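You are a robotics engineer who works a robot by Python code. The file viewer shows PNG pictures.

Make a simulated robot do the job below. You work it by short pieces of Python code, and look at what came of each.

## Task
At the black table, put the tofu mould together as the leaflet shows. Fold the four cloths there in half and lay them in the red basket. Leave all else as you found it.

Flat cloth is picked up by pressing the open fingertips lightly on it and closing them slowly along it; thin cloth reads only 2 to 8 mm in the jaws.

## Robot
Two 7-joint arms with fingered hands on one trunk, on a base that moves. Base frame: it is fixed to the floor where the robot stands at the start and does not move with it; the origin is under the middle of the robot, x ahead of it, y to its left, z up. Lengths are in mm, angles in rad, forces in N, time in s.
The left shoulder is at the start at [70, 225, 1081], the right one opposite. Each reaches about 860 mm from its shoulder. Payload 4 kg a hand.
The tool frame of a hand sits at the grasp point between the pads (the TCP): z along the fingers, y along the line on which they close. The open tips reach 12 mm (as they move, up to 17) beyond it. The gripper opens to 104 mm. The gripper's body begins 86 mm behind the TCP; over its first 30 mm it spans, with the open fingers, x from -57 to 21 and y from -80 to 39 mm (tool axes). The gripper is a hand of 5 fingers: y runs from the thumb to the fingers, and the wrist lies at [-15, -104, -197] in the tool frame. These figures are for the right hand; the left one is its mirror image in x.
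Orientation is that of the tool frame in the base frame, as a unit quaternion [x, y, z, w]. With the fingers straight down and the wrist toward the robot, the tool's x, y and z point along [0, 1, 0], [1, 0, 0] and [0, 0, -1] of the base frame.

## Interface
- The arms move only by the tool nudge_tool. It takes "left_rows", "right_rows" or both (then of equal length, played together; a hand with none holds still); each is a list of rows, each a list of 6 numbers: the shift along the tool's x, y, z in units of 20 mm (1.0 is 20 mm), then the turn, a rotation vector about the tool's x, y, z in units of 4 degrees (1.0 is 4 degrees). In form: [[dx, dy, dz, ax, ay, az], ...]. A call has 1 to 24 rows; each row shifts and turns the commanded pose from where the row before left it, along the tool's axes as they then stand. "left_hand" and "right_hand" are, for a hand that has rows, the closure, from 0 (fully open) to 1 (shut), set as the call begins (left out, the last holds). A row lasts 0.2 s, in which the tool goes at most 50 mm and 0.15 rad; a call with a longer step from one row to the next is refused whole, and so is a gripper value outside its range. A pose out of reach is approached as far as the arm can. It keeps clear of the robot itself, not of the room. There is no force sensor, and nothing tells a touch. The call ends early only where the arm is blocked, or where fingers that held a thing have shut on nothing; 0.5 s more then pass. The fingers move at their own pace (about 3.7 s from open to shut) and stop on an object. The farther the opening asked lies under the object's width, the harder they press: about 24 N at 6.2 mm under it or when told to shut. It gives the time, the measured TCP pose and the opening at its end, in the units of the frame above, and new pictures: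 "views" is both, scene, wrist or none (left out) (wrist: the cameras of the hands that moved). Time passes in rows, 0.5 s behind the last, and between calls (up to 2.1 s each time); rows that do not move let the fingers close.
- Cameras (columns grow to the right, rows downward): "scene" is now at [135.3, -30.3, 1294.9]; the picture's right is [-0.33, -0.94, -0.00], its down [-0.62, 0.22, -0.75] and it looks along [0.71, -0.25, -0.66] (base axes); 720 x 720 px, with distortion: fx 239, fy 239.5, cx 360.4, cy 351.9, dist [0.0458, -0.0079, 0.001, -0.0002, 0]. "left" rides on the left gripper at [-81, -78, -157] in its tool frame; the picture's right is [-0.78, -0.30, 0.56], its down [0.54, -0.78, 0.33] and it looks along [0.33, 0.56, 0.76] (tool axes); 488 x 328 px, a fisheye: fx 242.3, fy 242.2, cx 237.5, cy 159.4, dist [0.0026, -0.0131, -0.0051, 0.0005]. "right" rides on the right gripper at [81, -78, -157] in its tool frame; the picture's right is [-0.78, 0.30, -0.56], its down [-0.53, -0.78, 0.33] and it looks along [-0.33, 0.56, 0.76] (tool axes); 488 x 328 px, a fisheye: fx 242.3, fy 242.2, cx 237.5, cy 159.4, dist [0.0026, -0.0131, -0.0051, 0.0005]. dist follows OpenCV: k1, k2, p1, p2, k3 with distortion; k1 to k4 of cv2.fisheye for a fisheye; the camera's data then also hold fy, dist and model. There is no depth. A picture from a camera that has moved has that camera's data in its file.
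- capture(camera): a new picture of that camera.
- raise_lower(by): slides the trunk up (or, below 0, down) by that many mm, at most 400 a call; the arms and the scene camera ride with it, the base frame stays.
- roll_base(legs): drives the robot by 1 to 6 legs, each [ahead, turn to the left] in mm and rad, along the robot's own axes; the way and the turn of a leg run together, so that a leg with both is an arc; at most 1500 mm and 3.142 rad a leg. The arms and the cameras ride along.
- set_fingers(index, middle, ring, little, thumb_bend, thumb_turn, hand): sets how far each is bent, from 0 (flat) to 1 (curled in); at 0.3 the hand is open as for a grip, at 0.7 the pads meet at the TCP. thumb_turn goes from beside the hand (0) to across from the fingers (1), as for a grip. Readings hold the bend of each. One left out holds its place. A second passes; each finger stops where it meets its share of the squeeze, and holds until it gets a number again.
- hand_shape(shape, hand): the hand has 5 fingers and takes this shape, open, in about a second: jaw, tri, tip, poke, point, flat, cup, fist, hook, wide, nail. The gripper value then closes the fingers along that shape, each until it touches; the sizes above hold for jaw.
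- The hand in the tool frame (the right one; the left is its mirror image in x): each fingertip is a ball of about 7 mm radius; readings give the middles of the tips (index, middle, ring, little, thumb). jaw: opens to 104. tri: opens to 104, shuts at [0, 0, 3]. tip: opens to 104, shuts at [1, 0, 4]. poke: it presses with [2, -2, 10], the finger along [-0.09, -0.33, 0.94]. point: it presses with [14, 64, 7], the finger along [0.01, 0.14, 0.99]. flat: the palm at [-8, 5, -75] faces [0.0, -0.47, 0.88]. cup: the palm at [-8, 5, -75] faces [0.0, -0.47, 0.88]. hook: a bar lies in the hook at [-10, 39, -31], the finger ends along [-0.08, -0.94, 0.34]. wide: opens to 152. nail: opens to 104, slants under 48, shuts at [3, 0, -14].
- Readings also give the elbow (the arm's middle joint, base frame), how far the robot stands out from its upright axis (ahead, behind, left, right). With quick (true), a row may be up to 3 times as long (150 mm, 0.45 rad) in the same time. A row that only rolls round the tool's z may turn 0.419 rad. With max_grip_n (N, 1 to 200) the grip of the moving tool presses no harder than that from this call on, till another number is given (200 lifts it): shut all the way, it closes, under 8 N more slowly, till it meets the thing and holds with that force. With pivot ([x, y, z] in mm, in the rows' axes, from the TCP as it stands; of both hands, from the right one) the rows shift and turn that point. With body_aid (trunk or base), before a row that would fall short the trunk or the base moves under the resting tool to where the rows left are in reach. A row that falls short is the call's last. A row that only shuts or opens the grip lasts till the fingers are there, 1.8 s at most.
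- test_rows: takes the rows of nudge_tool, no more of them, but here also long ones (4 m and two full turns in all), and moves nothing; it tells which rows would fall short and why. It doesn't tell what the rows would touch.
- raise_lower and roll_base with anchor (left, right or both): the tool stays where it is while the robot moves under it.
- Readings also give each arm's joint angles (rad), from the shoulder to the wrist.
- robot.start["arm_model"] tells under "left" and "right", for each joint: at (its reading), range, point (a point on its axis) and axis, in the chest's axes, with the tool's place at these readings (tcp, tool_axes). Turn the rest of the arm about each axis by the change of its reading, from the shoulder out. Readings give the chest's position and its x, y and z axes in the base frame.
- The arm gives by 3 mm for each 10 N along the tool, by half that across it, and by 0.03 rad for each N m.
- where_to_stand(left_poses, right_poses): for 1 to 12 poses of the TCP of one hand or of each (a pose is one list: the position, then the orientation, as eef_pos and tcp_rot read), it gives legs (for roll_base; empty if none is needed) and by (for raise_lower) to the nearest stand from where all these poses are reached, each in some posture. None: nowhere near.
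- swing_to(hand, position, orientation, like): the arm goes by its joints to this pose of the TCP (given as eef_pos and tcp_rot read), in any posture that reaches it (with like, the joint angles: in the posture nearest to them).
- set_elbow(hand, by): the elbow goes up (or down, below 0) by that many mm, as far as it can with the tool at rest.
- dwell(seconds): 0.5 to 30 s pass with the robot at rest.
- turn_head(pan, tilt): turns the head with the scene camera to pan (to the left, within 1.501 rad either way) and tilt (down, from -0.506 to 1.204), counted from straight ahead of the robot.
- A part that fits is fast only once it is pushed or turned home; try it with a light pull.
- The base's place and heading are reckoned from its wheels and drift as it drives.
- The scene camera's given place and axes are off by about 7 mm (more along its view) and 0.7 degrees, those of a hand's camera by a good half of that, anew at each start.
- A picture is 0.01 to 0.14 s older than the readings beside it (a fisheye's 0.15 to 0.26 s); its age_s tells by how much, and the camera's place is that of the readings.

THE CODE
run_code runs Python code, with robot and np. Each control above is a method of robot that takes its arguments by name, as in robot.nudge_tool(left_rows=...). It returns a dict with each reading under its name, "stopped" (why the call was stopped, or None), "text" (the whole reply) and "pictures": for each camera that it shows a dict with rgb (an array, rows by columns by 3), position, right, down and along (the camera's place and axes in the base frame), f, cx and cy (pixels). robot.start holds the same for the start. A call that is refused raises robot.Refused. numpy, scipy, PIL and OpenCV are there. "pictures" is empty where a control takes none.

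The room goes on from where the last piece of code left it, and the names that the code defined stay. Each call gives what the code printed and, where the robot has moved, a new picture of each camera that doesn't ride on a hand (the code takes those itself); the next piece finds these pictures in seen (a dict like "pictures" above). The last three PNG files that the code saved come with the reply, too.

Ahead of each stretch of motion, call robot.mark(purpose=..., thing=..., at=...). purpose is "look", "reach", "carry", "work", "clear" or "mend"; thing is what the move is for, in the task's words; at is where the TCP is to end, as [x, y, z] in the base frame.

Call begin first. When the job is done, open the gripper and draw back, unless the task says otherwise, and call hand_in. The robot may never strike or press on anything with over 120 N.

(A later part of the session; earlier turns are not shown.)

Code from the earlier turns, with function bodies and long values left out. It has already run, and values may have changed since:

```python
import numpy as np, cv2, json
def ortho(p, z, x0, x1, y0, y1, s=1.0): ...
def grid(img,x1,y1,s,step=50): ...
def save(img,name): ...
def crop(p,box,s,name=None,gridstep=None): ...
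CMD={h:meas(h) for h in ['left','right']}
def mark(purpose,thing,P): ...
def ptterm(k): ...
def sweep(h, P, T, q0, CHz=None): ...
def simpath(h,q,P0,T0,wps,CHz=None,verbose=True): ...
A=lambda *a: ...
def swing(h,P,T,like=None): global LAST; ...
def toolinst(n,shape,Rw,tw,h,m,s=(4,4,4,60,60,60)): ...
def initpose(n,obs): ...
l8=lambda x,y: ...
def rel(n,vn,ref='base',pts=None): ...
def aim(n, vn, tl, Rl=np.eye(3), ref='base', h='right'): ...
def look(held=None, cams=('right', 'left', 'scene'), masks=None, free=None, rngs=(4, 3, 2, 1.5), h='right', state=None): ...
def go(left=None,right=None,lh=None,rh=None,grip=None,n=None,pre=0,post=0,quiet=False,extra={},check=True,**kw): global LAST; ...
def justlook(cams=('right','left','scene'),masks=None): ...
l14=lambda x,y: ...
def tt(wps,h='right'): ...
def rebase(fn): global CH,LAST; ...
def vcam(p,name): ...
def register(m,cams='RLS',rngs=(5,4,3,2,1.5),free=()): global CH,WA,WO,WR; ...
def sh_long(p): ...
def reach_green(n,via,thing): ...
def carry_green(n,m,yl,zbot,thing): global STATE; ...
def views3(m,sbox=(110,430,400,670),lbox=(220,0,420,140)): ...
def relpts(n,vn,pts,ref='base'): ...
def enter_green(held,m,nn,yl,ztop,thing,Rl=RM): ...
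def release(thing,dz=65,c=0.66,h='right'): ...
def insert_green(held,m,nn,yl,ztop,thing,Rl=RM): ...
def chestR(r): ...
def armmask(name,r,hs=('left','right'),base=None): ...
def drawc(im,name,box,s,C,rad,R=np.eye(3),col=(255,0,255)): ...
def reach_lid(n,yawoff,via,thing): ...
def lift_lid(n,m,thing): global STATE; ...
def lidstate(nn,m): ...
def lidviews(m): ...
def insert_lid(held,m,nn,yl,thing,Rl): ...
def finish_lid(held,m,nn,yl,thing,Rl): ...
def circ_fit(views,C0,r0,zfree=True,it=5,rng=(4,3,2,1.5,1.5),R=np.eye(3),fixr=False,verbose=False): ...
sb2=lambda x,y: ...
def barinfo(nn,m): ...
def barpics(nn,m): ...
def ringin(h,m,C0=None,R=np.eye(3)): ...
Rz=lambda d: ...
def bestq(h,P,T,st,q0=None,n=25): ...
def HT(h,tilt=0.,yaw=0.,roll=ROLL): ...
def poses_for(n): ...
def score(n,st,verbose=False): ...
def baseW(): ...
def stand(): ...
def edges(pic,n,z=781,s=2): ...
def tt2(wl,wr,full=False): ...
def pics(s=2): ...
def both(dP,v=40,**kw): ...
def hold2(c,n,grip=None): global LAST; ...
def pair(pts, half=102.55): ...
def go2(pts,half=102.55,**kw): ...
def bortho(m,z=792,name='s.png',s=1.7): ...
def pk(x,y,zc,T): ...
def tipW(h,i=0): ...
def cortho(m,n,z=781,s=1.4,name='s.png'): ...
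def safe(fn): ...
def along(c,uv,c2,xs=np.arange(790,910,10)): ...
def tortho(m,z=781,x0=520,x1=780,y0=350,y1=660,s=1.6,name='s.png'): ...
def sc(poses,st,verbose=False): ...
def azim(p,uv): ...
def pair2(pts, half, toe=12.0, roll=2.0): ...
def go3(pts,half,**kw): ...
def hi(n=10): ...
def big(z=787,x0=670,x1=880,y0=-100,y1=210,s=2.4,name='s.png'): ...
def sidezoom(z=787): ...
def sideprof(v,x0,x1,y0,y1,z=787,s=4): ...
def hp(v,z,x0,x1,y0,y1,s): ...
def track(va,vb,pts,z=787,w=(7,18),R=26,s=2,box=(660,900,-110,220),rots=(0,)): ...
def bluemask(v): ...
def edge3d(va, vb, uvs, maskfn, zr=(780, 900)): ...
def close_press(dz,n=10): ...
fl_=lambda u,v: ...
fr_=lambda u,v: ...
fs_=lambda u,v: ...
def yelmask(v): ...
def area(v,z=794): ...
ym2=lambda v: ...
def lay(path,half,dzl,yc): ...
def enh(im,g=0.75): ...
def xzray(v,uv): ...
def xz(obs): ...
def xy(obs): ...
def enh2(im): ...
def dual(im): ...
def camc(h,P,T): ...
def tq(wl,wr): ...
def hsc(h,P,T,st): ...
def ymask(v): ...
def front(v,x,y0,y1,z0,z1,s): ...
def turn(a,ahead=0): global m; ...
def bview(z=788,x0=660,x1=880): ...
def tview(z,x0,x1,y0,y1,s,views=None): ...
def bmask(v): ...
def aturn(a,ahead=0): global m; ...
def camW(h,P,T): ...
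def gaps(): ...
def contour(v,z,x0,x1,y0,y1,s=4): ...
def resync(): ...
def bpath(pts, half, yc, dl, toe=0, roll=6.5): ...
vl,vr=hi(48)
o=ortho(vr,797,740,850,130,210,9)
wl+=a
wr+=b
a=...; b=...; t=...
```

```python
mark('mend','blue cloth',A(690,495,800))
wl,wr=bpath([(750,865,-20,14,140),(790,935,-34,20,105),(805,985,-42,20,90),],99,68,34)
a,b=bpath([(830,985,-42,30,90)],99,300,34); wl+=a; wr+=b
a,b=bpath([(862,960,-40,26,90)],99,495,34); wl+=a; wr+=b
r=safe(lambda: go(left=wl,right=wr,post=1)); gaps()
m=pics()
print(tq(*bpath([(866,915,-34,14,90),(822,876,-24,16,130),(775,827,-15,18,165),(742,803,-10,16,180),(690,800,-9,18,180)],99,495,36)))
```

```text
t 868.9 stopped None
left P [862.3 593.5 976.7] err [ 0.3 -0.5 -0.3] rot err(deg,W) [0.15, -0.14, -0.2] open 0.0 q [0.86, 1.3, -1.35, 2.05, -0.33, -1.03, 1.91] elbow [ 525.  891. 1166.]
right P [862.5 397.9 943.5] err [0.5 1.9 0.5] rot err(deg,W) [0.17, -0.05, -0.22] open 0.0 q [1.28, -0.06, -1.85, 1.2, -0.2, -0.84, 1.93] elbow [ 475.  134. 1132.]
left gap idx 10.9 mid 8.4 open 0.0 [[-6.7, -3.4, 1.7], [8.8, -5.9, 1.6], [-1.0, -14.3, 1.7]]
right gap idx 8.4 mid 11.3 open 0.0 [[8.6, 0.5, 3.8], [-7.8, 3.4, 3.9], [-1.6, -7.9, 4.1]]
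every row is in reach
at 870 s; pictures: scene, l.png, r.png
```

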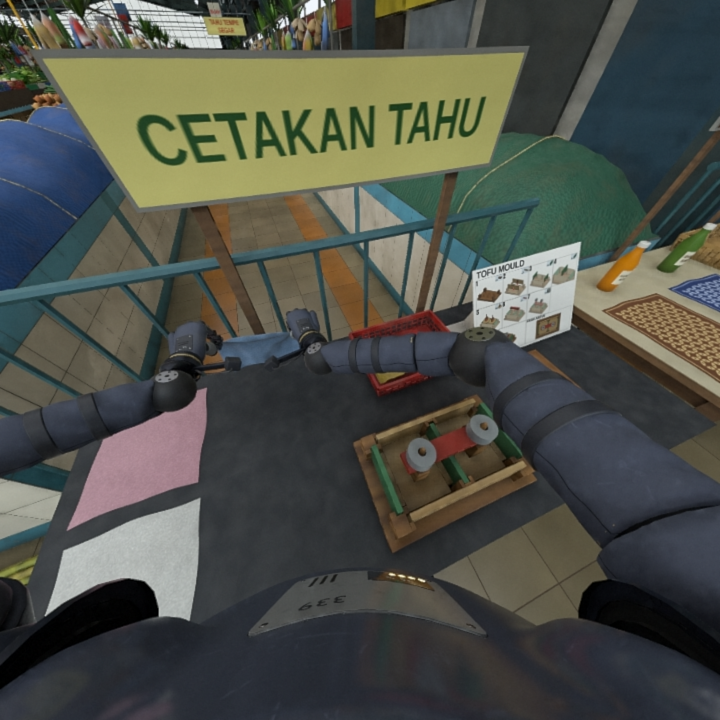

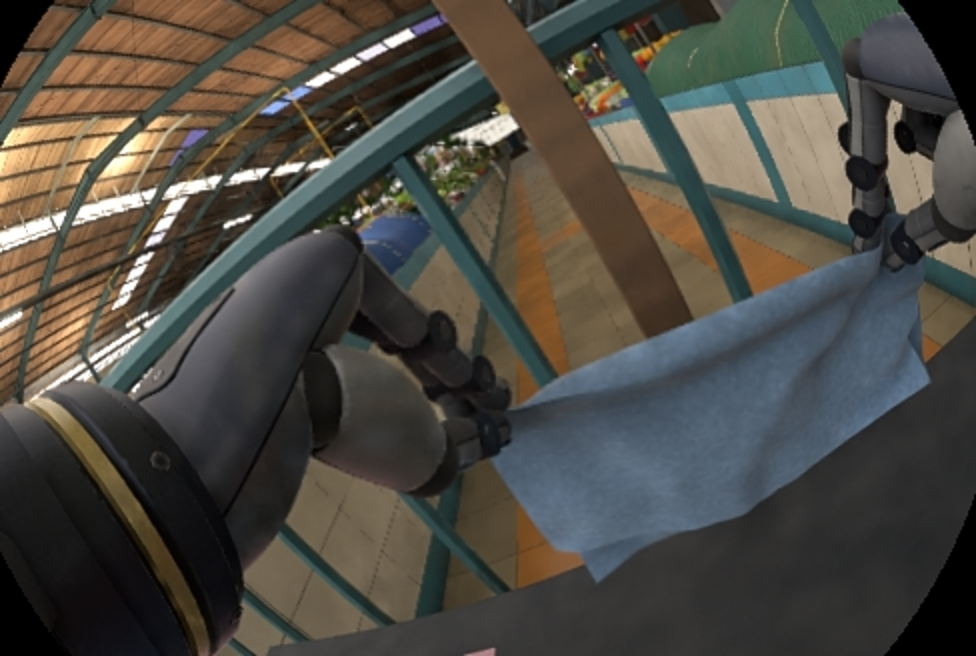

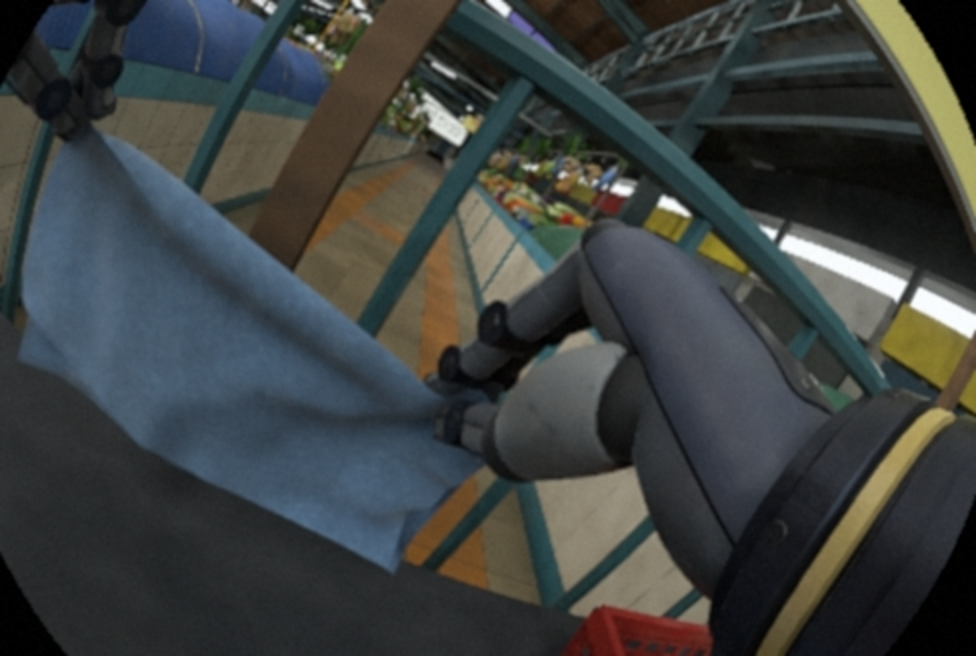

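```python
wl,wr=bpath([(866,915,-34,14,90),(822,876,-24,16,130),(775,827,-15,18,165),(742,803,-10,16,180),(700,800,-9,18,180)],99,495,36)
r=safe(lambda: go(left=wl,right=wr,quiet=True))
L0,T0=CMD['left']
safe(lambda: go(left=[(L0+A(-8,0,1),T0,2)],lh=0.62,post=1,quiet=True,check=False))
safe(lambda: go(left=[(L0+A(-4,0,30),HT('left',-3,0,6),10)],post=1,check=False))
gaps(); m=pics(); vl,vr=hi(12)
tview(783,620,860,340,660,2.3)
```

```text
t 877.4 stopped None
left P [678.2 594.  829.5] err [ 0.2 -0.  -0.5] rot err(deg,W) [-0.03, -0.03, 0.01] open 38.0 q [0.72, 1.33, -1.5, 2.24, 0.11, -1.08, 1.83] elbow [ 509.  900. 1160.]
left gap idx 54.3 mid 54.0 open 38.0 [[-8.7, 26.8, 4.2], [9.2, 26.5, 3.8], [-0.1, -27.5, 2.8]]
right gap idx 7.1 mid 11.5 open 0.0 [[8.6, 0.5, 3.8], [-7.6, 4.9, 3.8], [-0.8, -6.6, 3.8]]
at 877 s; pictures: scene, l.png, r.png, s.png
```

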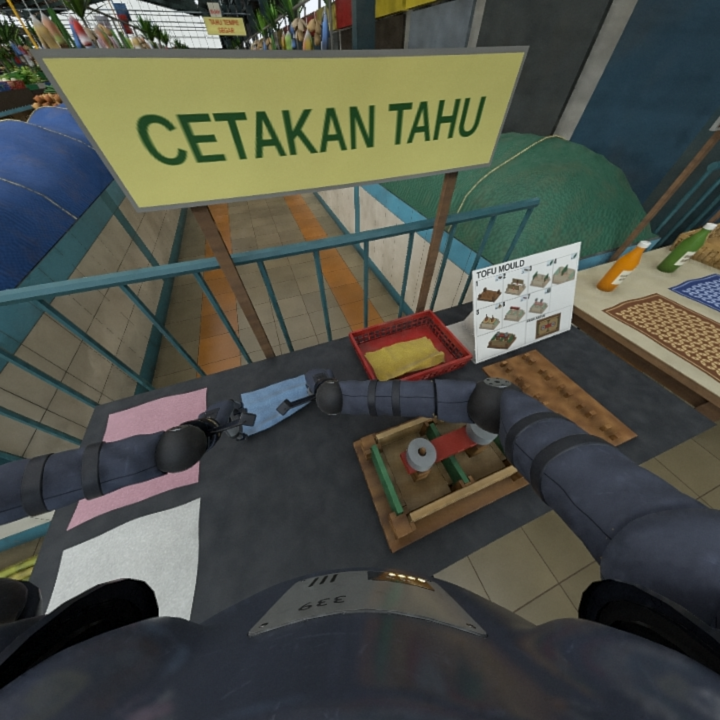

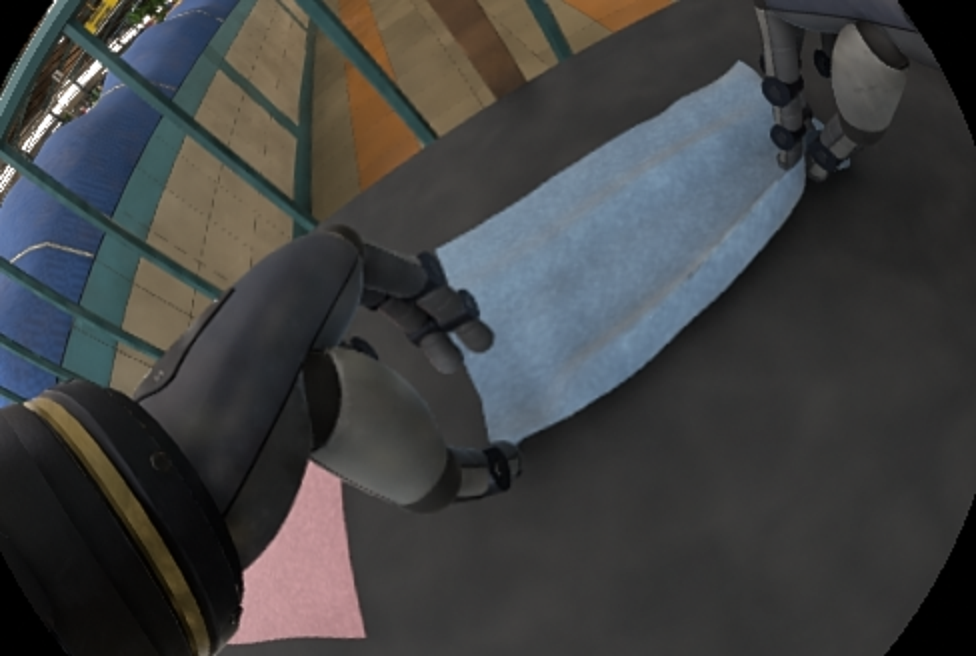

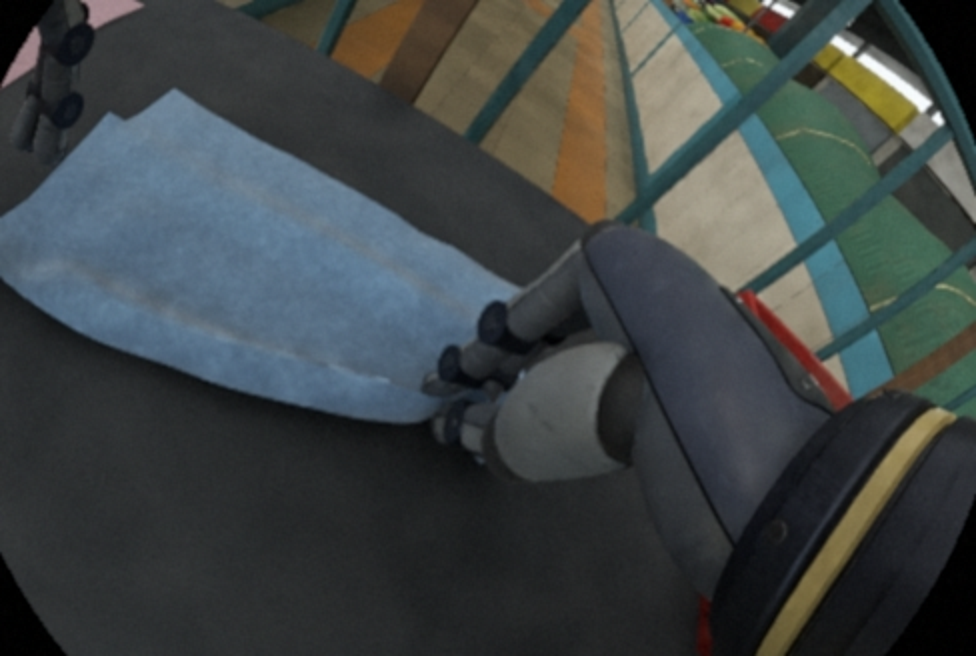

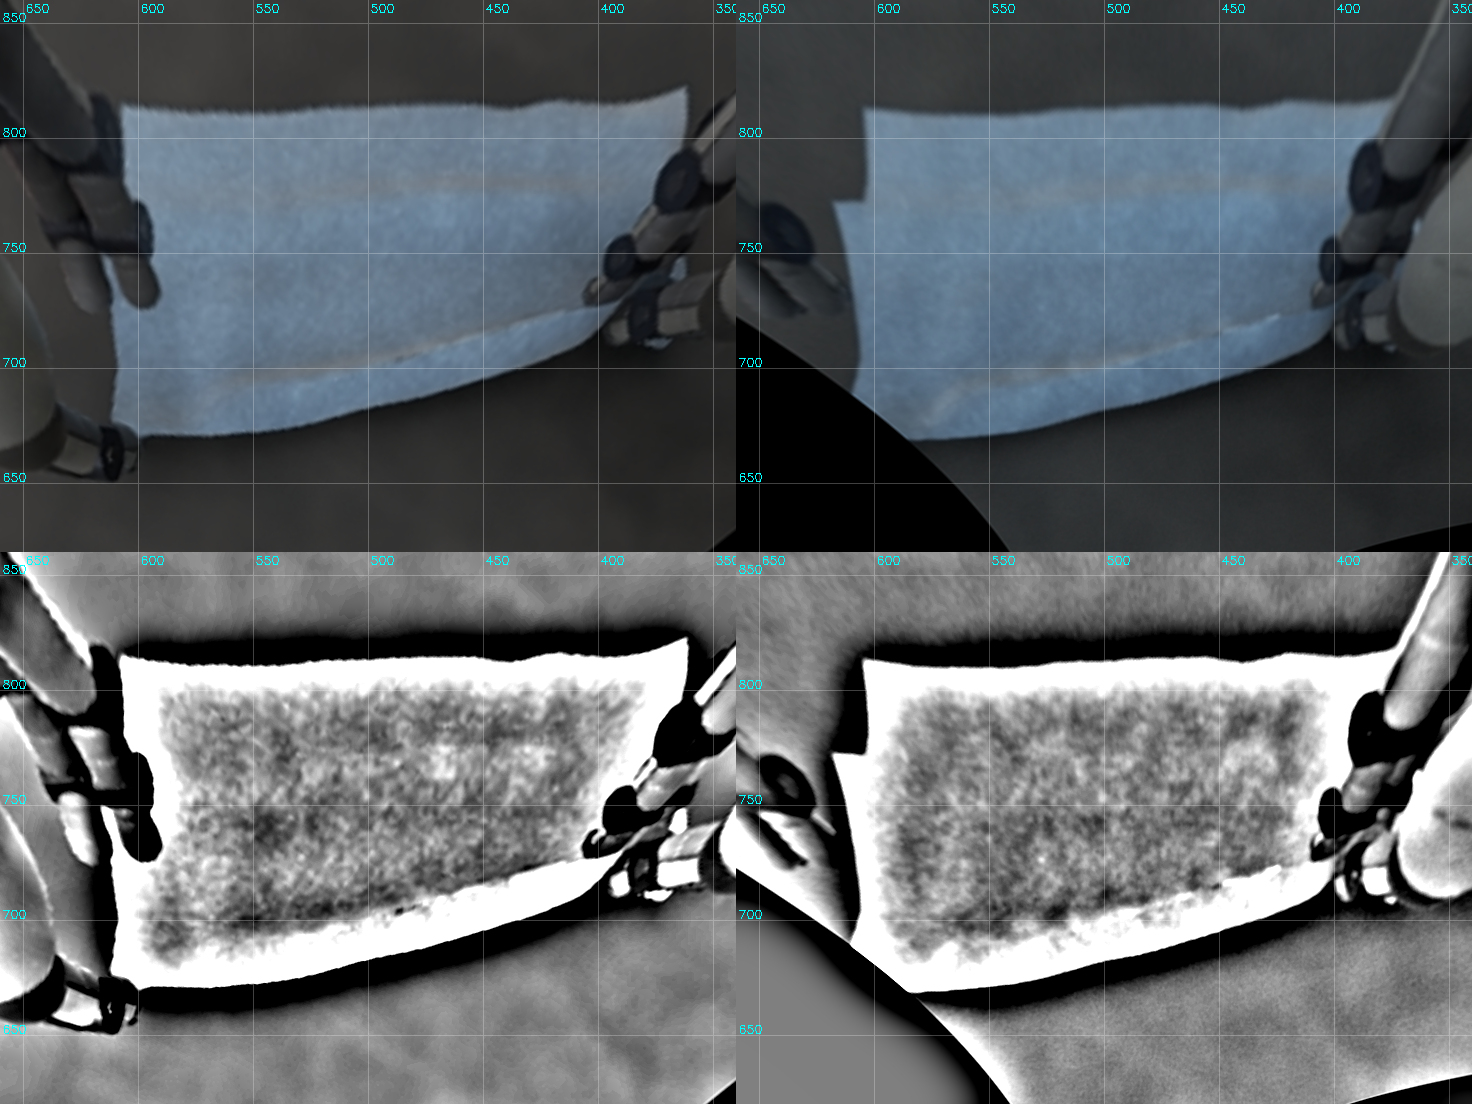

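```python
TL=HT('left',-1.5,-2,5.5)
print(np.linalg.norm(camW('right',*CMD['right'])-camW('left',A(687,589,792),TL)),np.linalg.norm(camW('right',*CMD['right'])-camW('left',A(676,589,792),TL)))
mark('mend','blue cloth',A(676,589,792))
safe(lambda: go(left=[(A(687,589,806),TL,12),(A(687,589,792.3),TL,6)],post=1))
safe(lambda: go(left=[(A(676,589,791.3),TL,1.6)],lh=1.0,post=3,check=False,ease=False))
print([tipW('left',i).round(1) for i in (0,1,4)]); gaps(); m=pics(); vl,vr=hi(8)
tview(783,620,860,340,660,2.3)
```

```text
68.86068266758055 71.69827205219836
t 879.0 stopped None
left P [687.3 588.9 792.6] err [ 0.3 -0.1  0.3] rot err(deg,W) [-0.03, -0.14, -0.04] open 38.3 q [0.69, 1.25, -1.5, 2.12, 0.1, -1.0, 1.81] elbow [ 518.  888. 1140.]
t 881.4 stopped None
left P [676.1 587.7 792.8] err [ 0.1 -1.3  1.5] rot err(deg,W) [-0.2, -0.12, -0.11] open 0.0 q [0.67, 1.26, -1.51, 2.15, 0.07, -1.02, 1.83] elbow [ 516.  890. 1139.]
[array([677.7, 579.5, 788.8]), array([682.9, 596.3, 791. ]), array([670.5, 590.1, 789.5])]
left gap idx 7.5 mid 12.2 open 0.0 [[-7.7, 1.7, 4.8], [9.0, 6.4, 1.1], [2.5, -5.8, 2.9]]
right gap idx 7.1 mid 11.5 open 0.0 [[8.6, 0.5, 3.8], [-7.6, 4.9, 3.8], [-0.8, -6.6, 3.8]]
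at 882 s; pictures: scene, l.png, r.png, s.png
```

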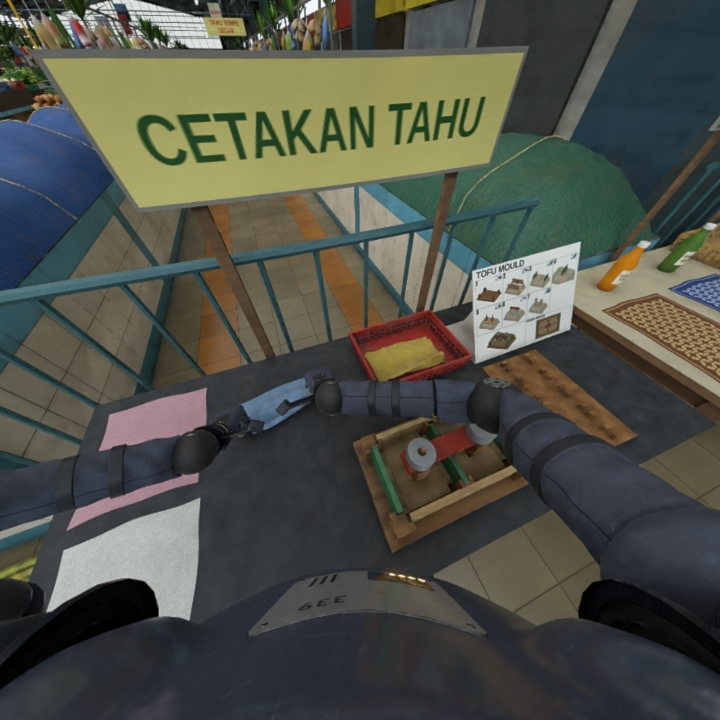

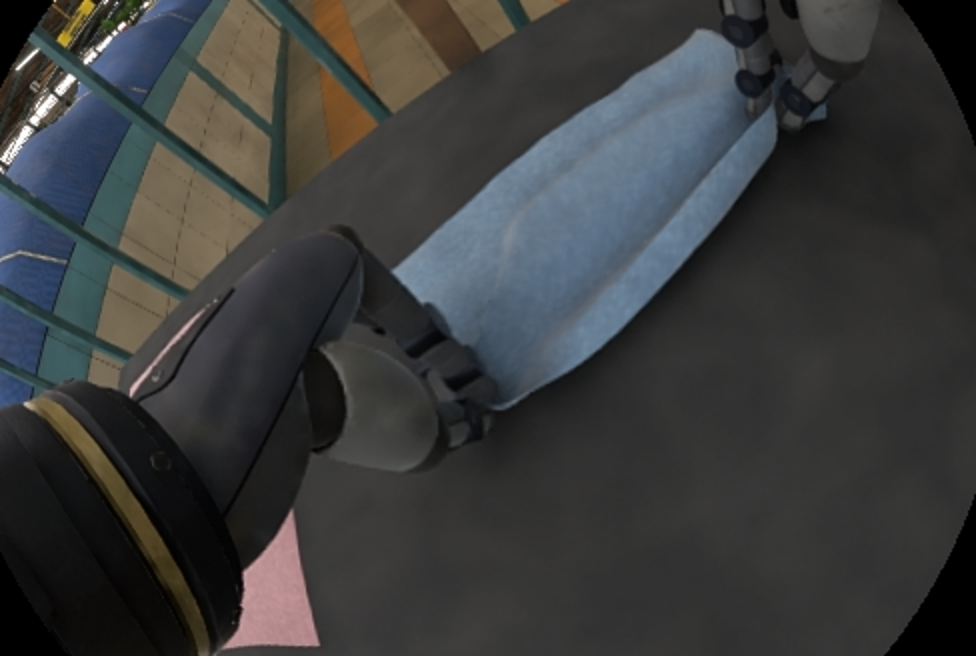

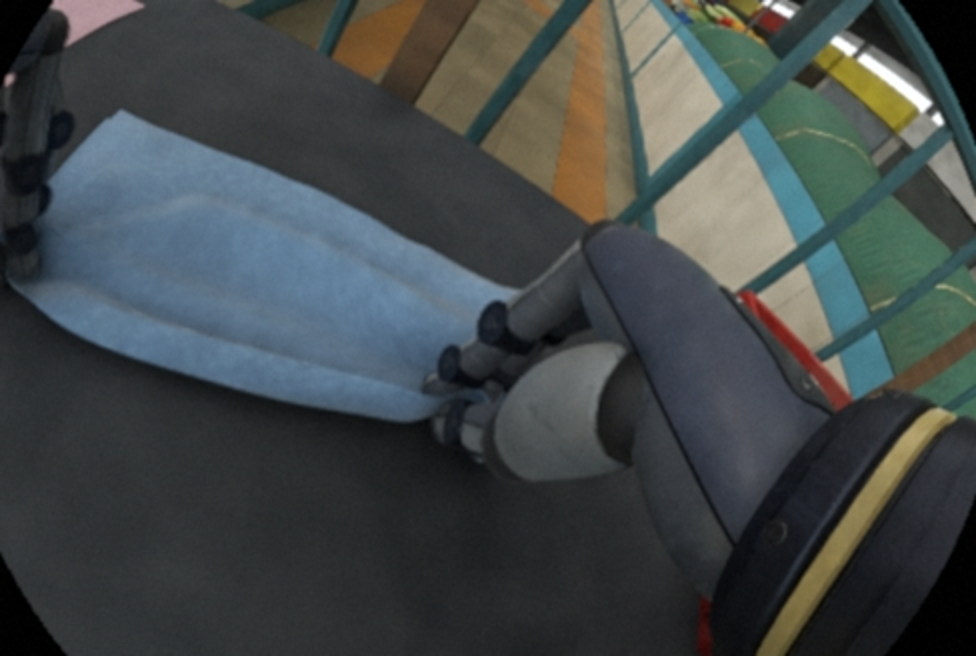

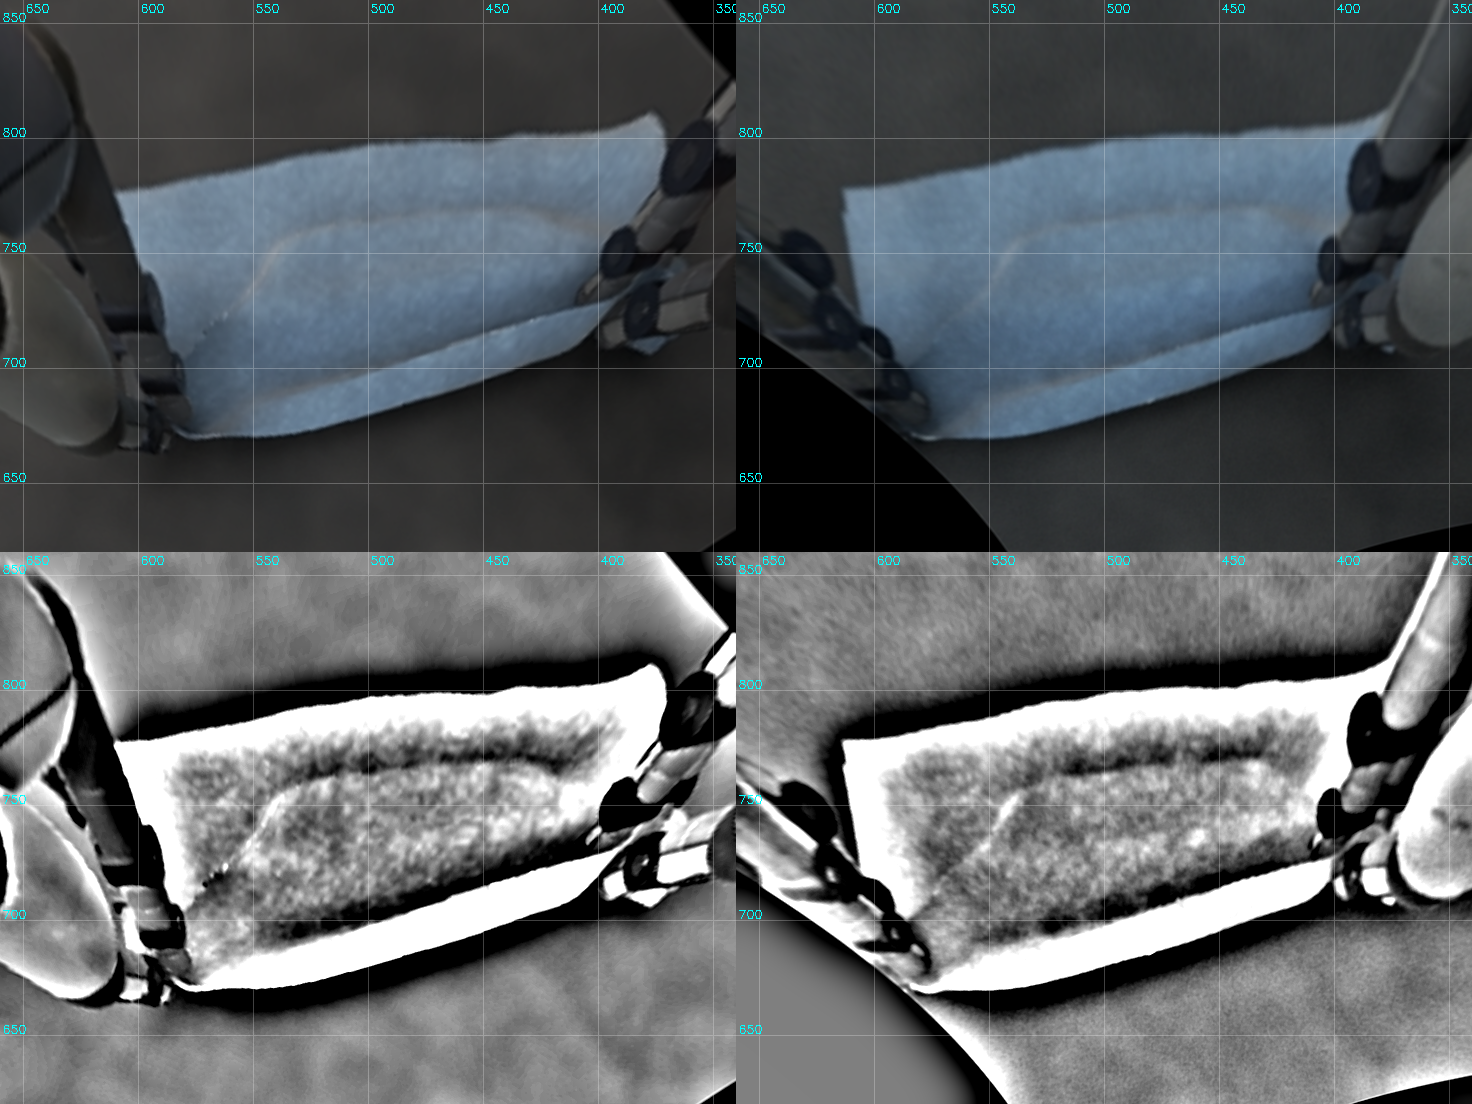

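```python
resync()
mark('carry','blue cloth',A(830,420,985))
wl=[(A(682,588,825),HT('left',-5,-2,6),10)]; wr=[(A(716,396,825),HT('right',-10,0,6.5),10)]
a,b=bpath([(745,895,-26,18,110)],98,488,14,toe=1); wl+=a; wr+=b
a,b=bpath([(820,980,-46,20,90)],98,430,14,toe=1); wl+=a; wr+=b
t=tq(wl,wr); print(t)
if 'every' in t:
    r=safe(lambda: go(left=wl,right=wr,post=2))
    gaps(); m=pics(); vl,vr=hi(12)
    save(np.hstack([front(v,818,280,600,820,1050,2.4) for v in (vl,vr)]),'s.png')
```

```text
every row is in reach
t 886.2 stopped None
left P [819.3 527.5 984.2] err [-0.7 -0.5 -2.8] rot err(deg,W) [-0.07, 0.18, -0.32] open 0.0 q [0.84, 1.15, -1.4, 2.16, -0.48, -1.29, 1.88] elbow [ 548.  861. 1132.]
right P [819.8 334.  972.8] err [-0.2  2.  -0.2] rot err(deg,W) [0.18, 0.34, 0.06] open 0.0 q [1.06, 0.24, -1.54, 1.54, -0.42, -0.83, 1.68] elbow [ 414.   54. 1075.]
left gap idx 10.0 mid 16.4 open 0.0 [[-3.7, 1.6, 3.7], [9.2, 8.0, 1.9], [4.9, -8.4, 2.7]]
right gap idx 9.1 mid 11.4 open 0.0 [[8.6, 0.5, 3.8], [-7.9, 2.8, 4.2], [-1.2, -8.6, 3.8]]
at 887 s; pictures: scene, l.png, r.png, s.png
```

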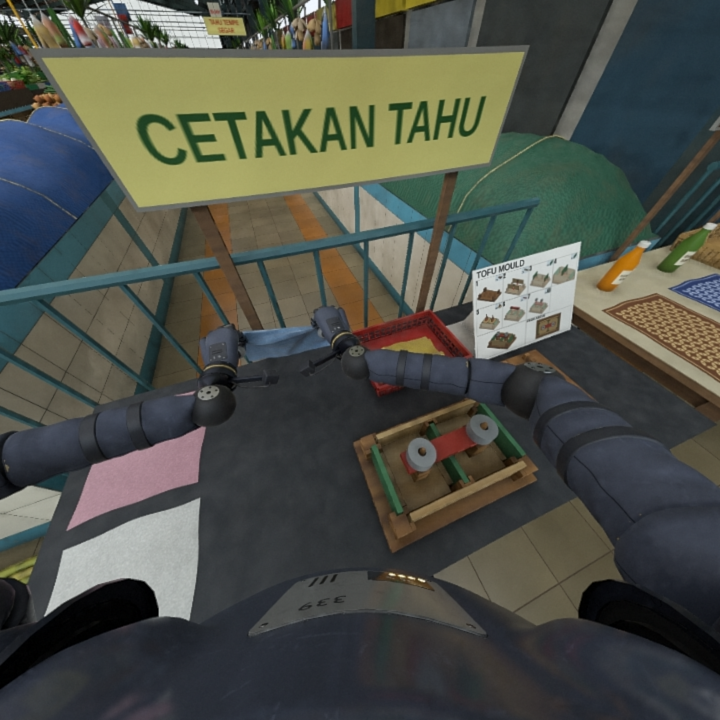

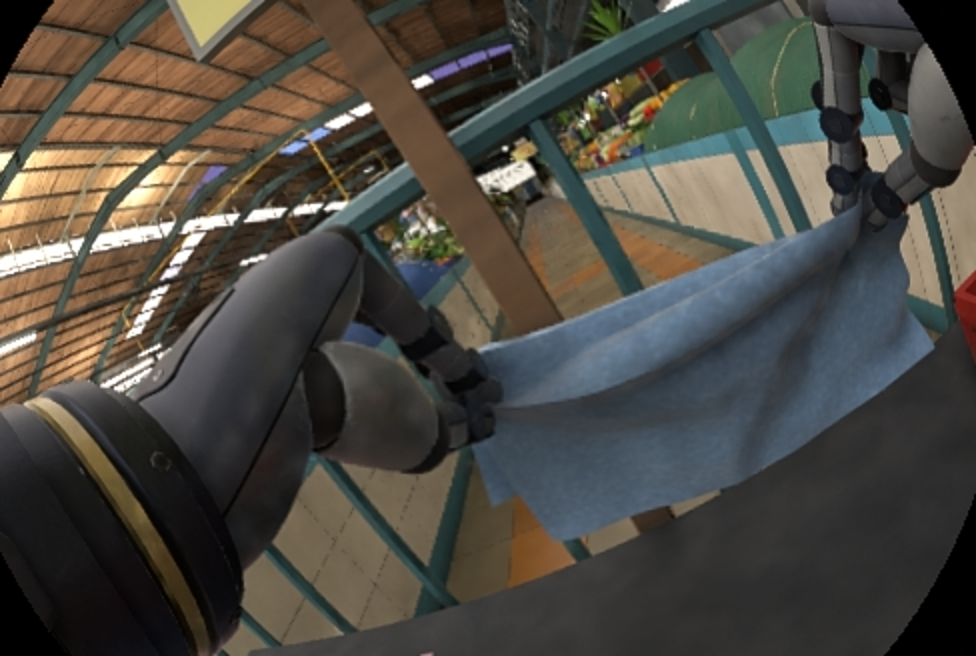

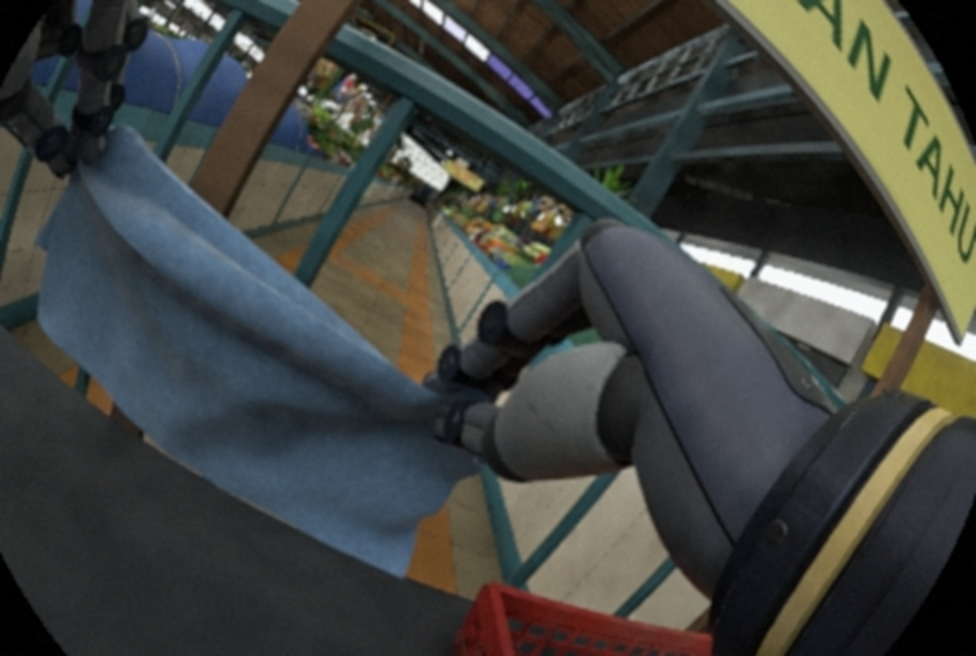

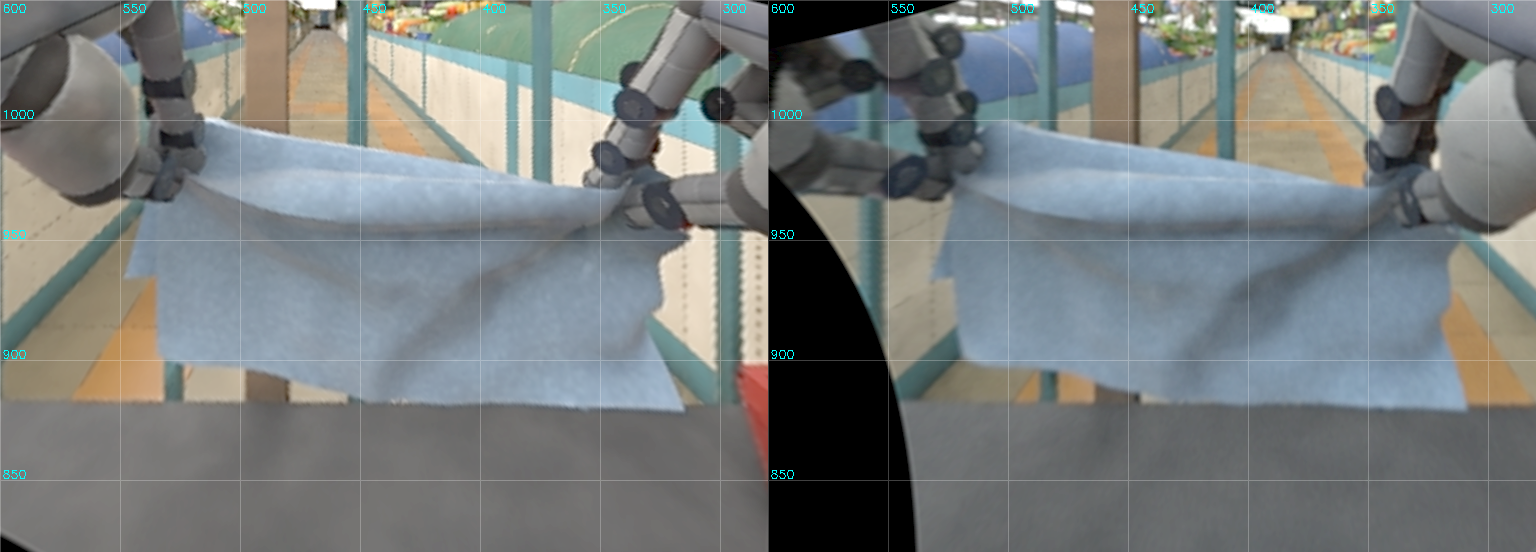

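```python
mark('carry','blue cloth',A(895,68,950))
wl,wr=bpath([(835,975,-42,28,90)],98,250,4,toe=1)
a,b=bpath([(895,955,-42,22,90)],98,68,0,toe=1); wl+=a; wr+=b
for x,z in ((897,902),(895,902),(893,902),(890,902)):
    c,d=bpath([(x,z,-43,10,90)],98,68,-6,toe=1); print(x,tq(wl+c,wr+d))
t=tq(wl,wr)
if 'every' in t:
    r=safe(lambda: go(left=wl,right=wr,post=1))
    gaps(); m=pics()
```

```text
897 every row is in reach
895 every row is in reach
893 every row is in reach
890 every row is in reach
t 891.0 stopped None
left P [893.4 164.9 953.2] err [-1.6 -1.1 -1.8] rot err(deg,W) [-0.04, 0.03, -0.19] open 0.0 q [1.09, -0.02, -1.41, 0.94, -0.34, -1.2, 1.74] elbow [ 597.  499. 1083.]
right P [895.2 -28.9 954.6] err [ 0.2  1.1 -0.4] rot err(deg,W) [-0.14, -0.18, 0.07] open 0.0 q [1.1, 0.38, -1.09, 0.59, -0.48, 0.32, 1.58] elbow [ 396.   10. 1099.]
left gap idx 8.3 mid 14.7 open 0.0 [[-3.7, 1.6, 3.7], [9.2, 8.0, 1.9], [4.7, -6.7, 2.9]]
right gap idx 9.1 mid 11.4 open 0.0 [[8.6, 0.5, 3.8], [-7.9, 2.8, 4.2], [-1.2, -8.6, 3.8]]
at 892 s; pictures: scene, l.png, r.png
```

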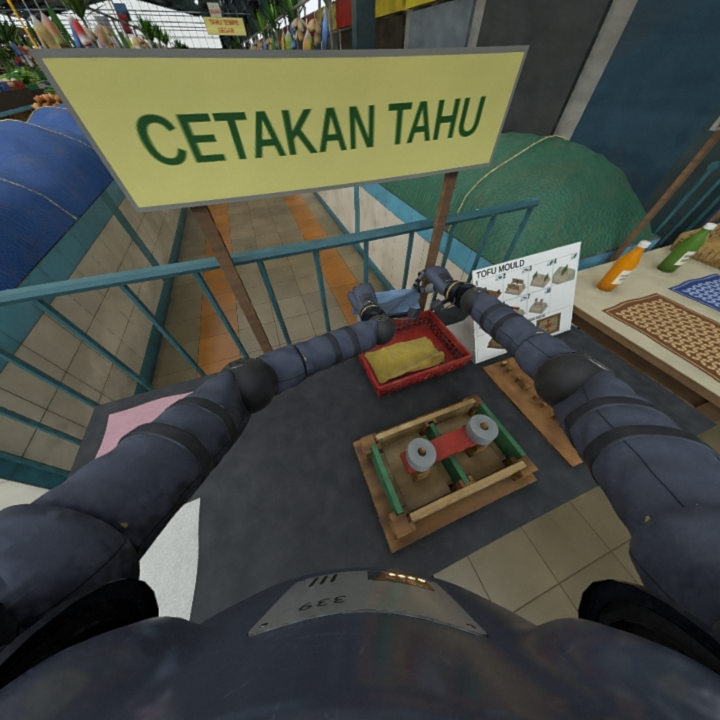

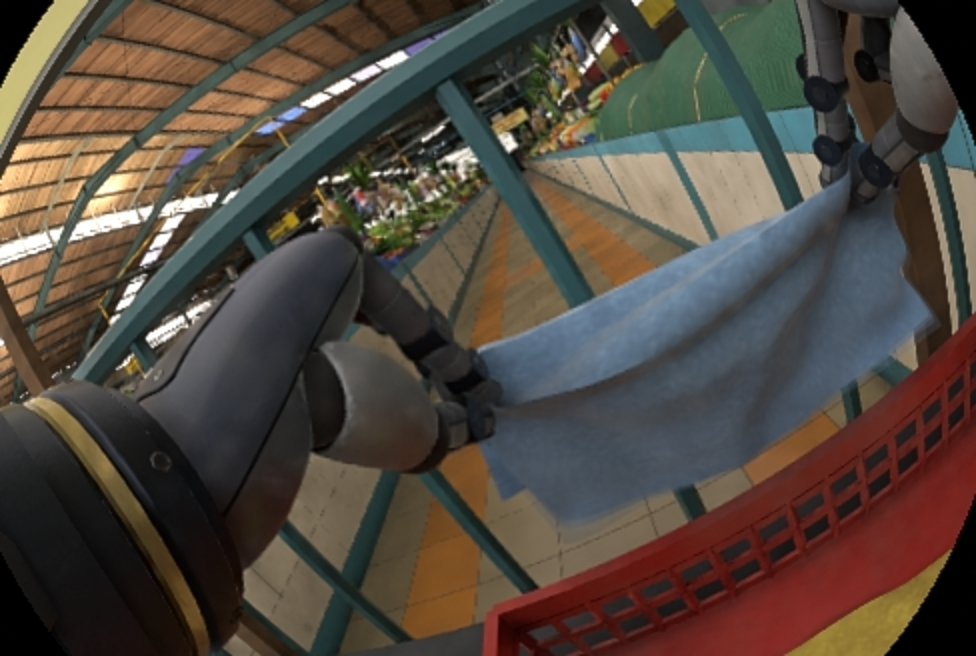

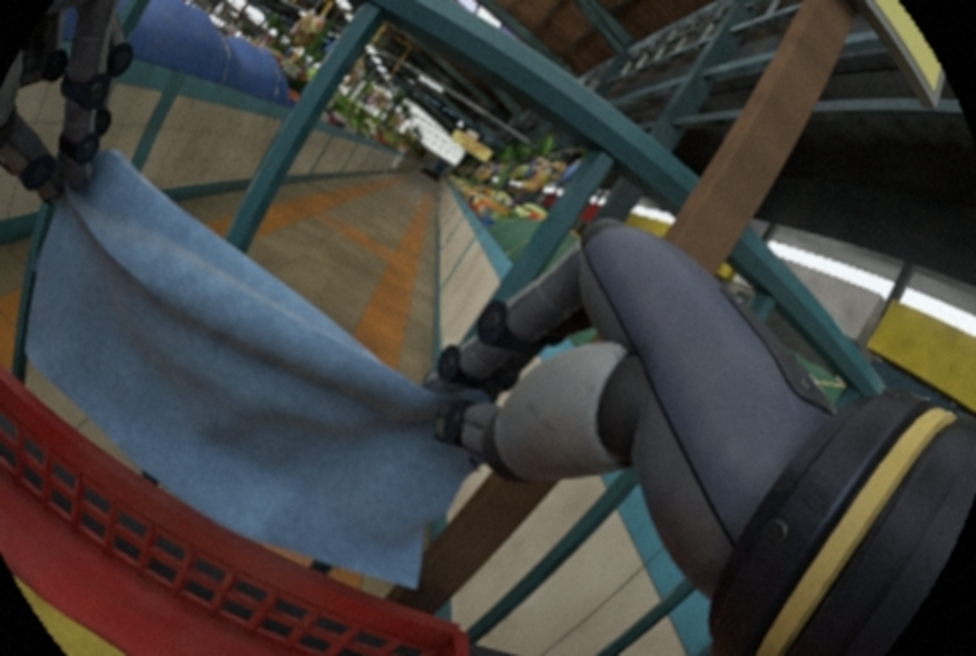

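```python
mark('carry','blue cloth',A(735,68,818))
wl,wr=bpath([(899,940,-44,9,90),(897,903,-44,9,90)],98,68,-6,toe=1)
t=tq(wl,wr); print(t)
if 'every' in t:
    r=safe(lambda: go(left=wl,right=wr,post=1))
    gaps(); m=pics()
```

```text
right hand would fall short: row 8 (row 8: the arm is stretched; short by 4.0 mm and 0.0 rad; the last pose is in reach with the trunk moved by -50.0 mm; with body_aid th
at 892 s; pictures: scene
```

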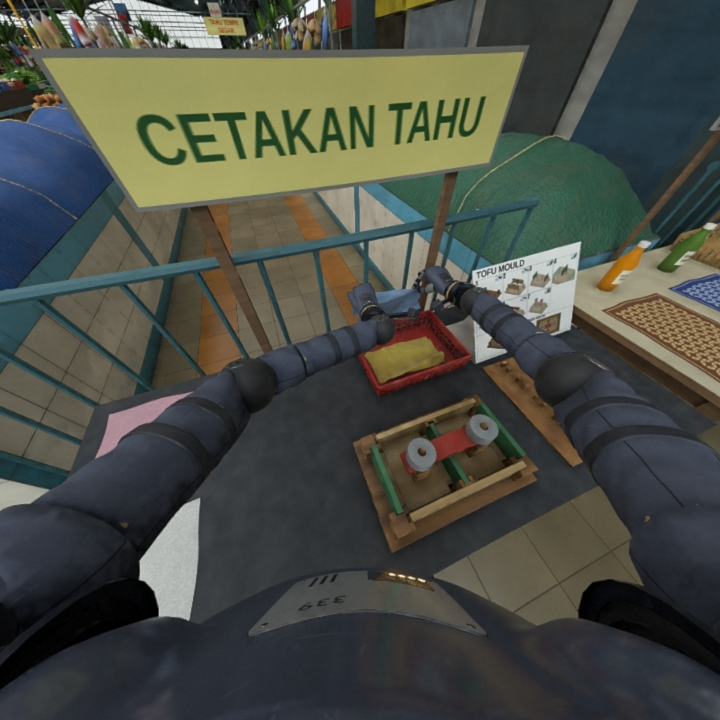

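```python
for x in (894,892,890):
    wl,wr=bpath([(899,935,-43,9,90),(x,904,-42,9,90)],98,68,-6,toe=1)
    t=tq(wl,wr); print(x,t)
    if 'every' in t:
        r=safe(lambda: go(left=wl,right=wr,post=1))
        gaps(); m=pics(); break
```

```text
894 every row is in reach
t 895.2 stopped None
left P [892.3 164.5 899.2] err [-1.7 -1.5 -1.8] rot err(deg,W) [-0.06, 0.13, -0.3] open 0.0 q [1.06, -0.08, -1.51, 0.77, -0.37, -1.13, 1.89] elbow [ 582.  483. 1072.]
right P [894.  -28.9 906.1] err [-0.   1.1 -0.9] rot err(deg,W) [0.14, -0.28, -0.0] open 0.0 q [1.09, 0.21, -0.9, 0.24, -0.42, 0.51, 1.3] elbow [ 426.   55. 1092.]
left gap idx 8.3 mid 14.7 open 0.0 [[-3.7, 1.6, 3.7], [9.2, 8.0, 1.9], [4.7, -6.7, 2.9]]
right gap idx 9.1 mid 11.4 open 0.0 [[8.6, 0.5, 3.8], [-7.9, 2.8, 4.2], [-1.2, -8.6, 3.8]]
at 896 s; pictures: scene, l.png, r.png
```

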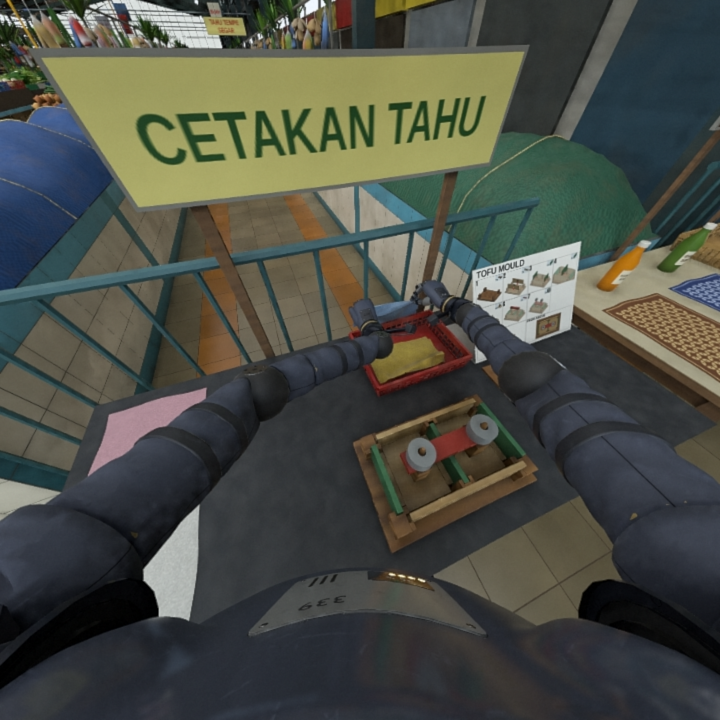

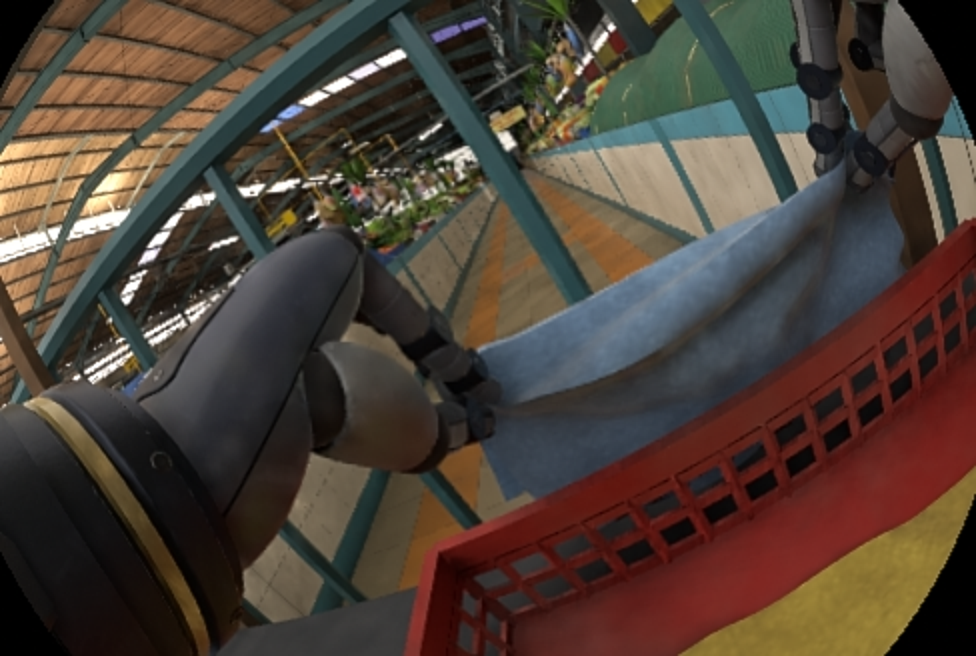

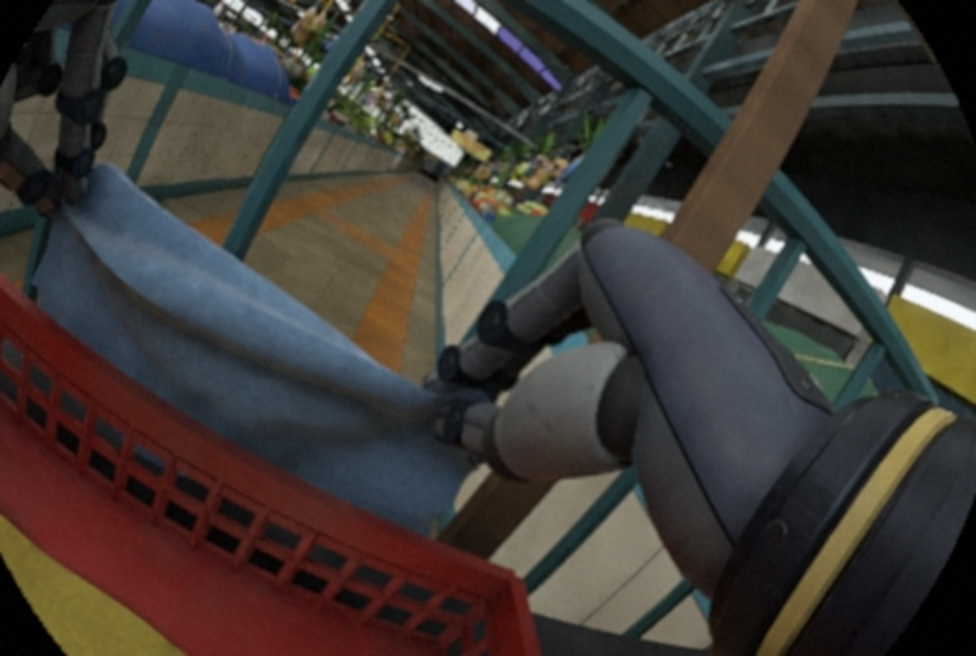

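```python
wl,wr=bpath([(853,884,-34,13,115)],98,68,-4,toe=1)
a,b=bpath([(808,858,-25,14,150),(774,836,-16,13,170),(738,817,-7,10,180)],98,68,12,toe=1); wl+=a; wr+=b
t=tq(wl,wr); print(t)
if 'every' in t:
    r=safe(lambda: go(left=wl,right=wr,post=1))
    gaps(); m=pics(); vl,vr=hi(8)
    tview(797,640,900,-100,230,2.2)
```

```text
every row is in reach
t 899.4 stopped None
left P [730.1 164.8 815.6] err [-1.9 -1.2 -1.4] rot err(deg,W) [-0.39, -0.08, -0.28] open 0.0 q [0.9, -0.01, -1.34, 1.17, 0.09, -1.36, 1.63] elbow [ 567.  513. 1030.]
right P [743.2 -29.  815.7] err [-0.8  1.  -1.3] rot err(deg,W) [0.11, -0.13, -0.03] open 0.0 q [1.44, 0.58, -2.23, 1.02, -0.52, 0.17, 2.48] elbow [ 370.  -48. 1184.]
left gap idx 9.0 mid 15.1 open 0.0 [[-4.1, 1.9, 3.7], [9.2, 8.0, 1.9], [4.4, -7.1, 3.8]]
right gap idx 7.1 mid 10.0 open 0.0 [[8.6, 0.5, 3.8], [-8.0, 3.4, 4.2], [-0.7, -6.6, 3.8]]
at 899 s; pictures: scene, l.png, r.png, s.png
```

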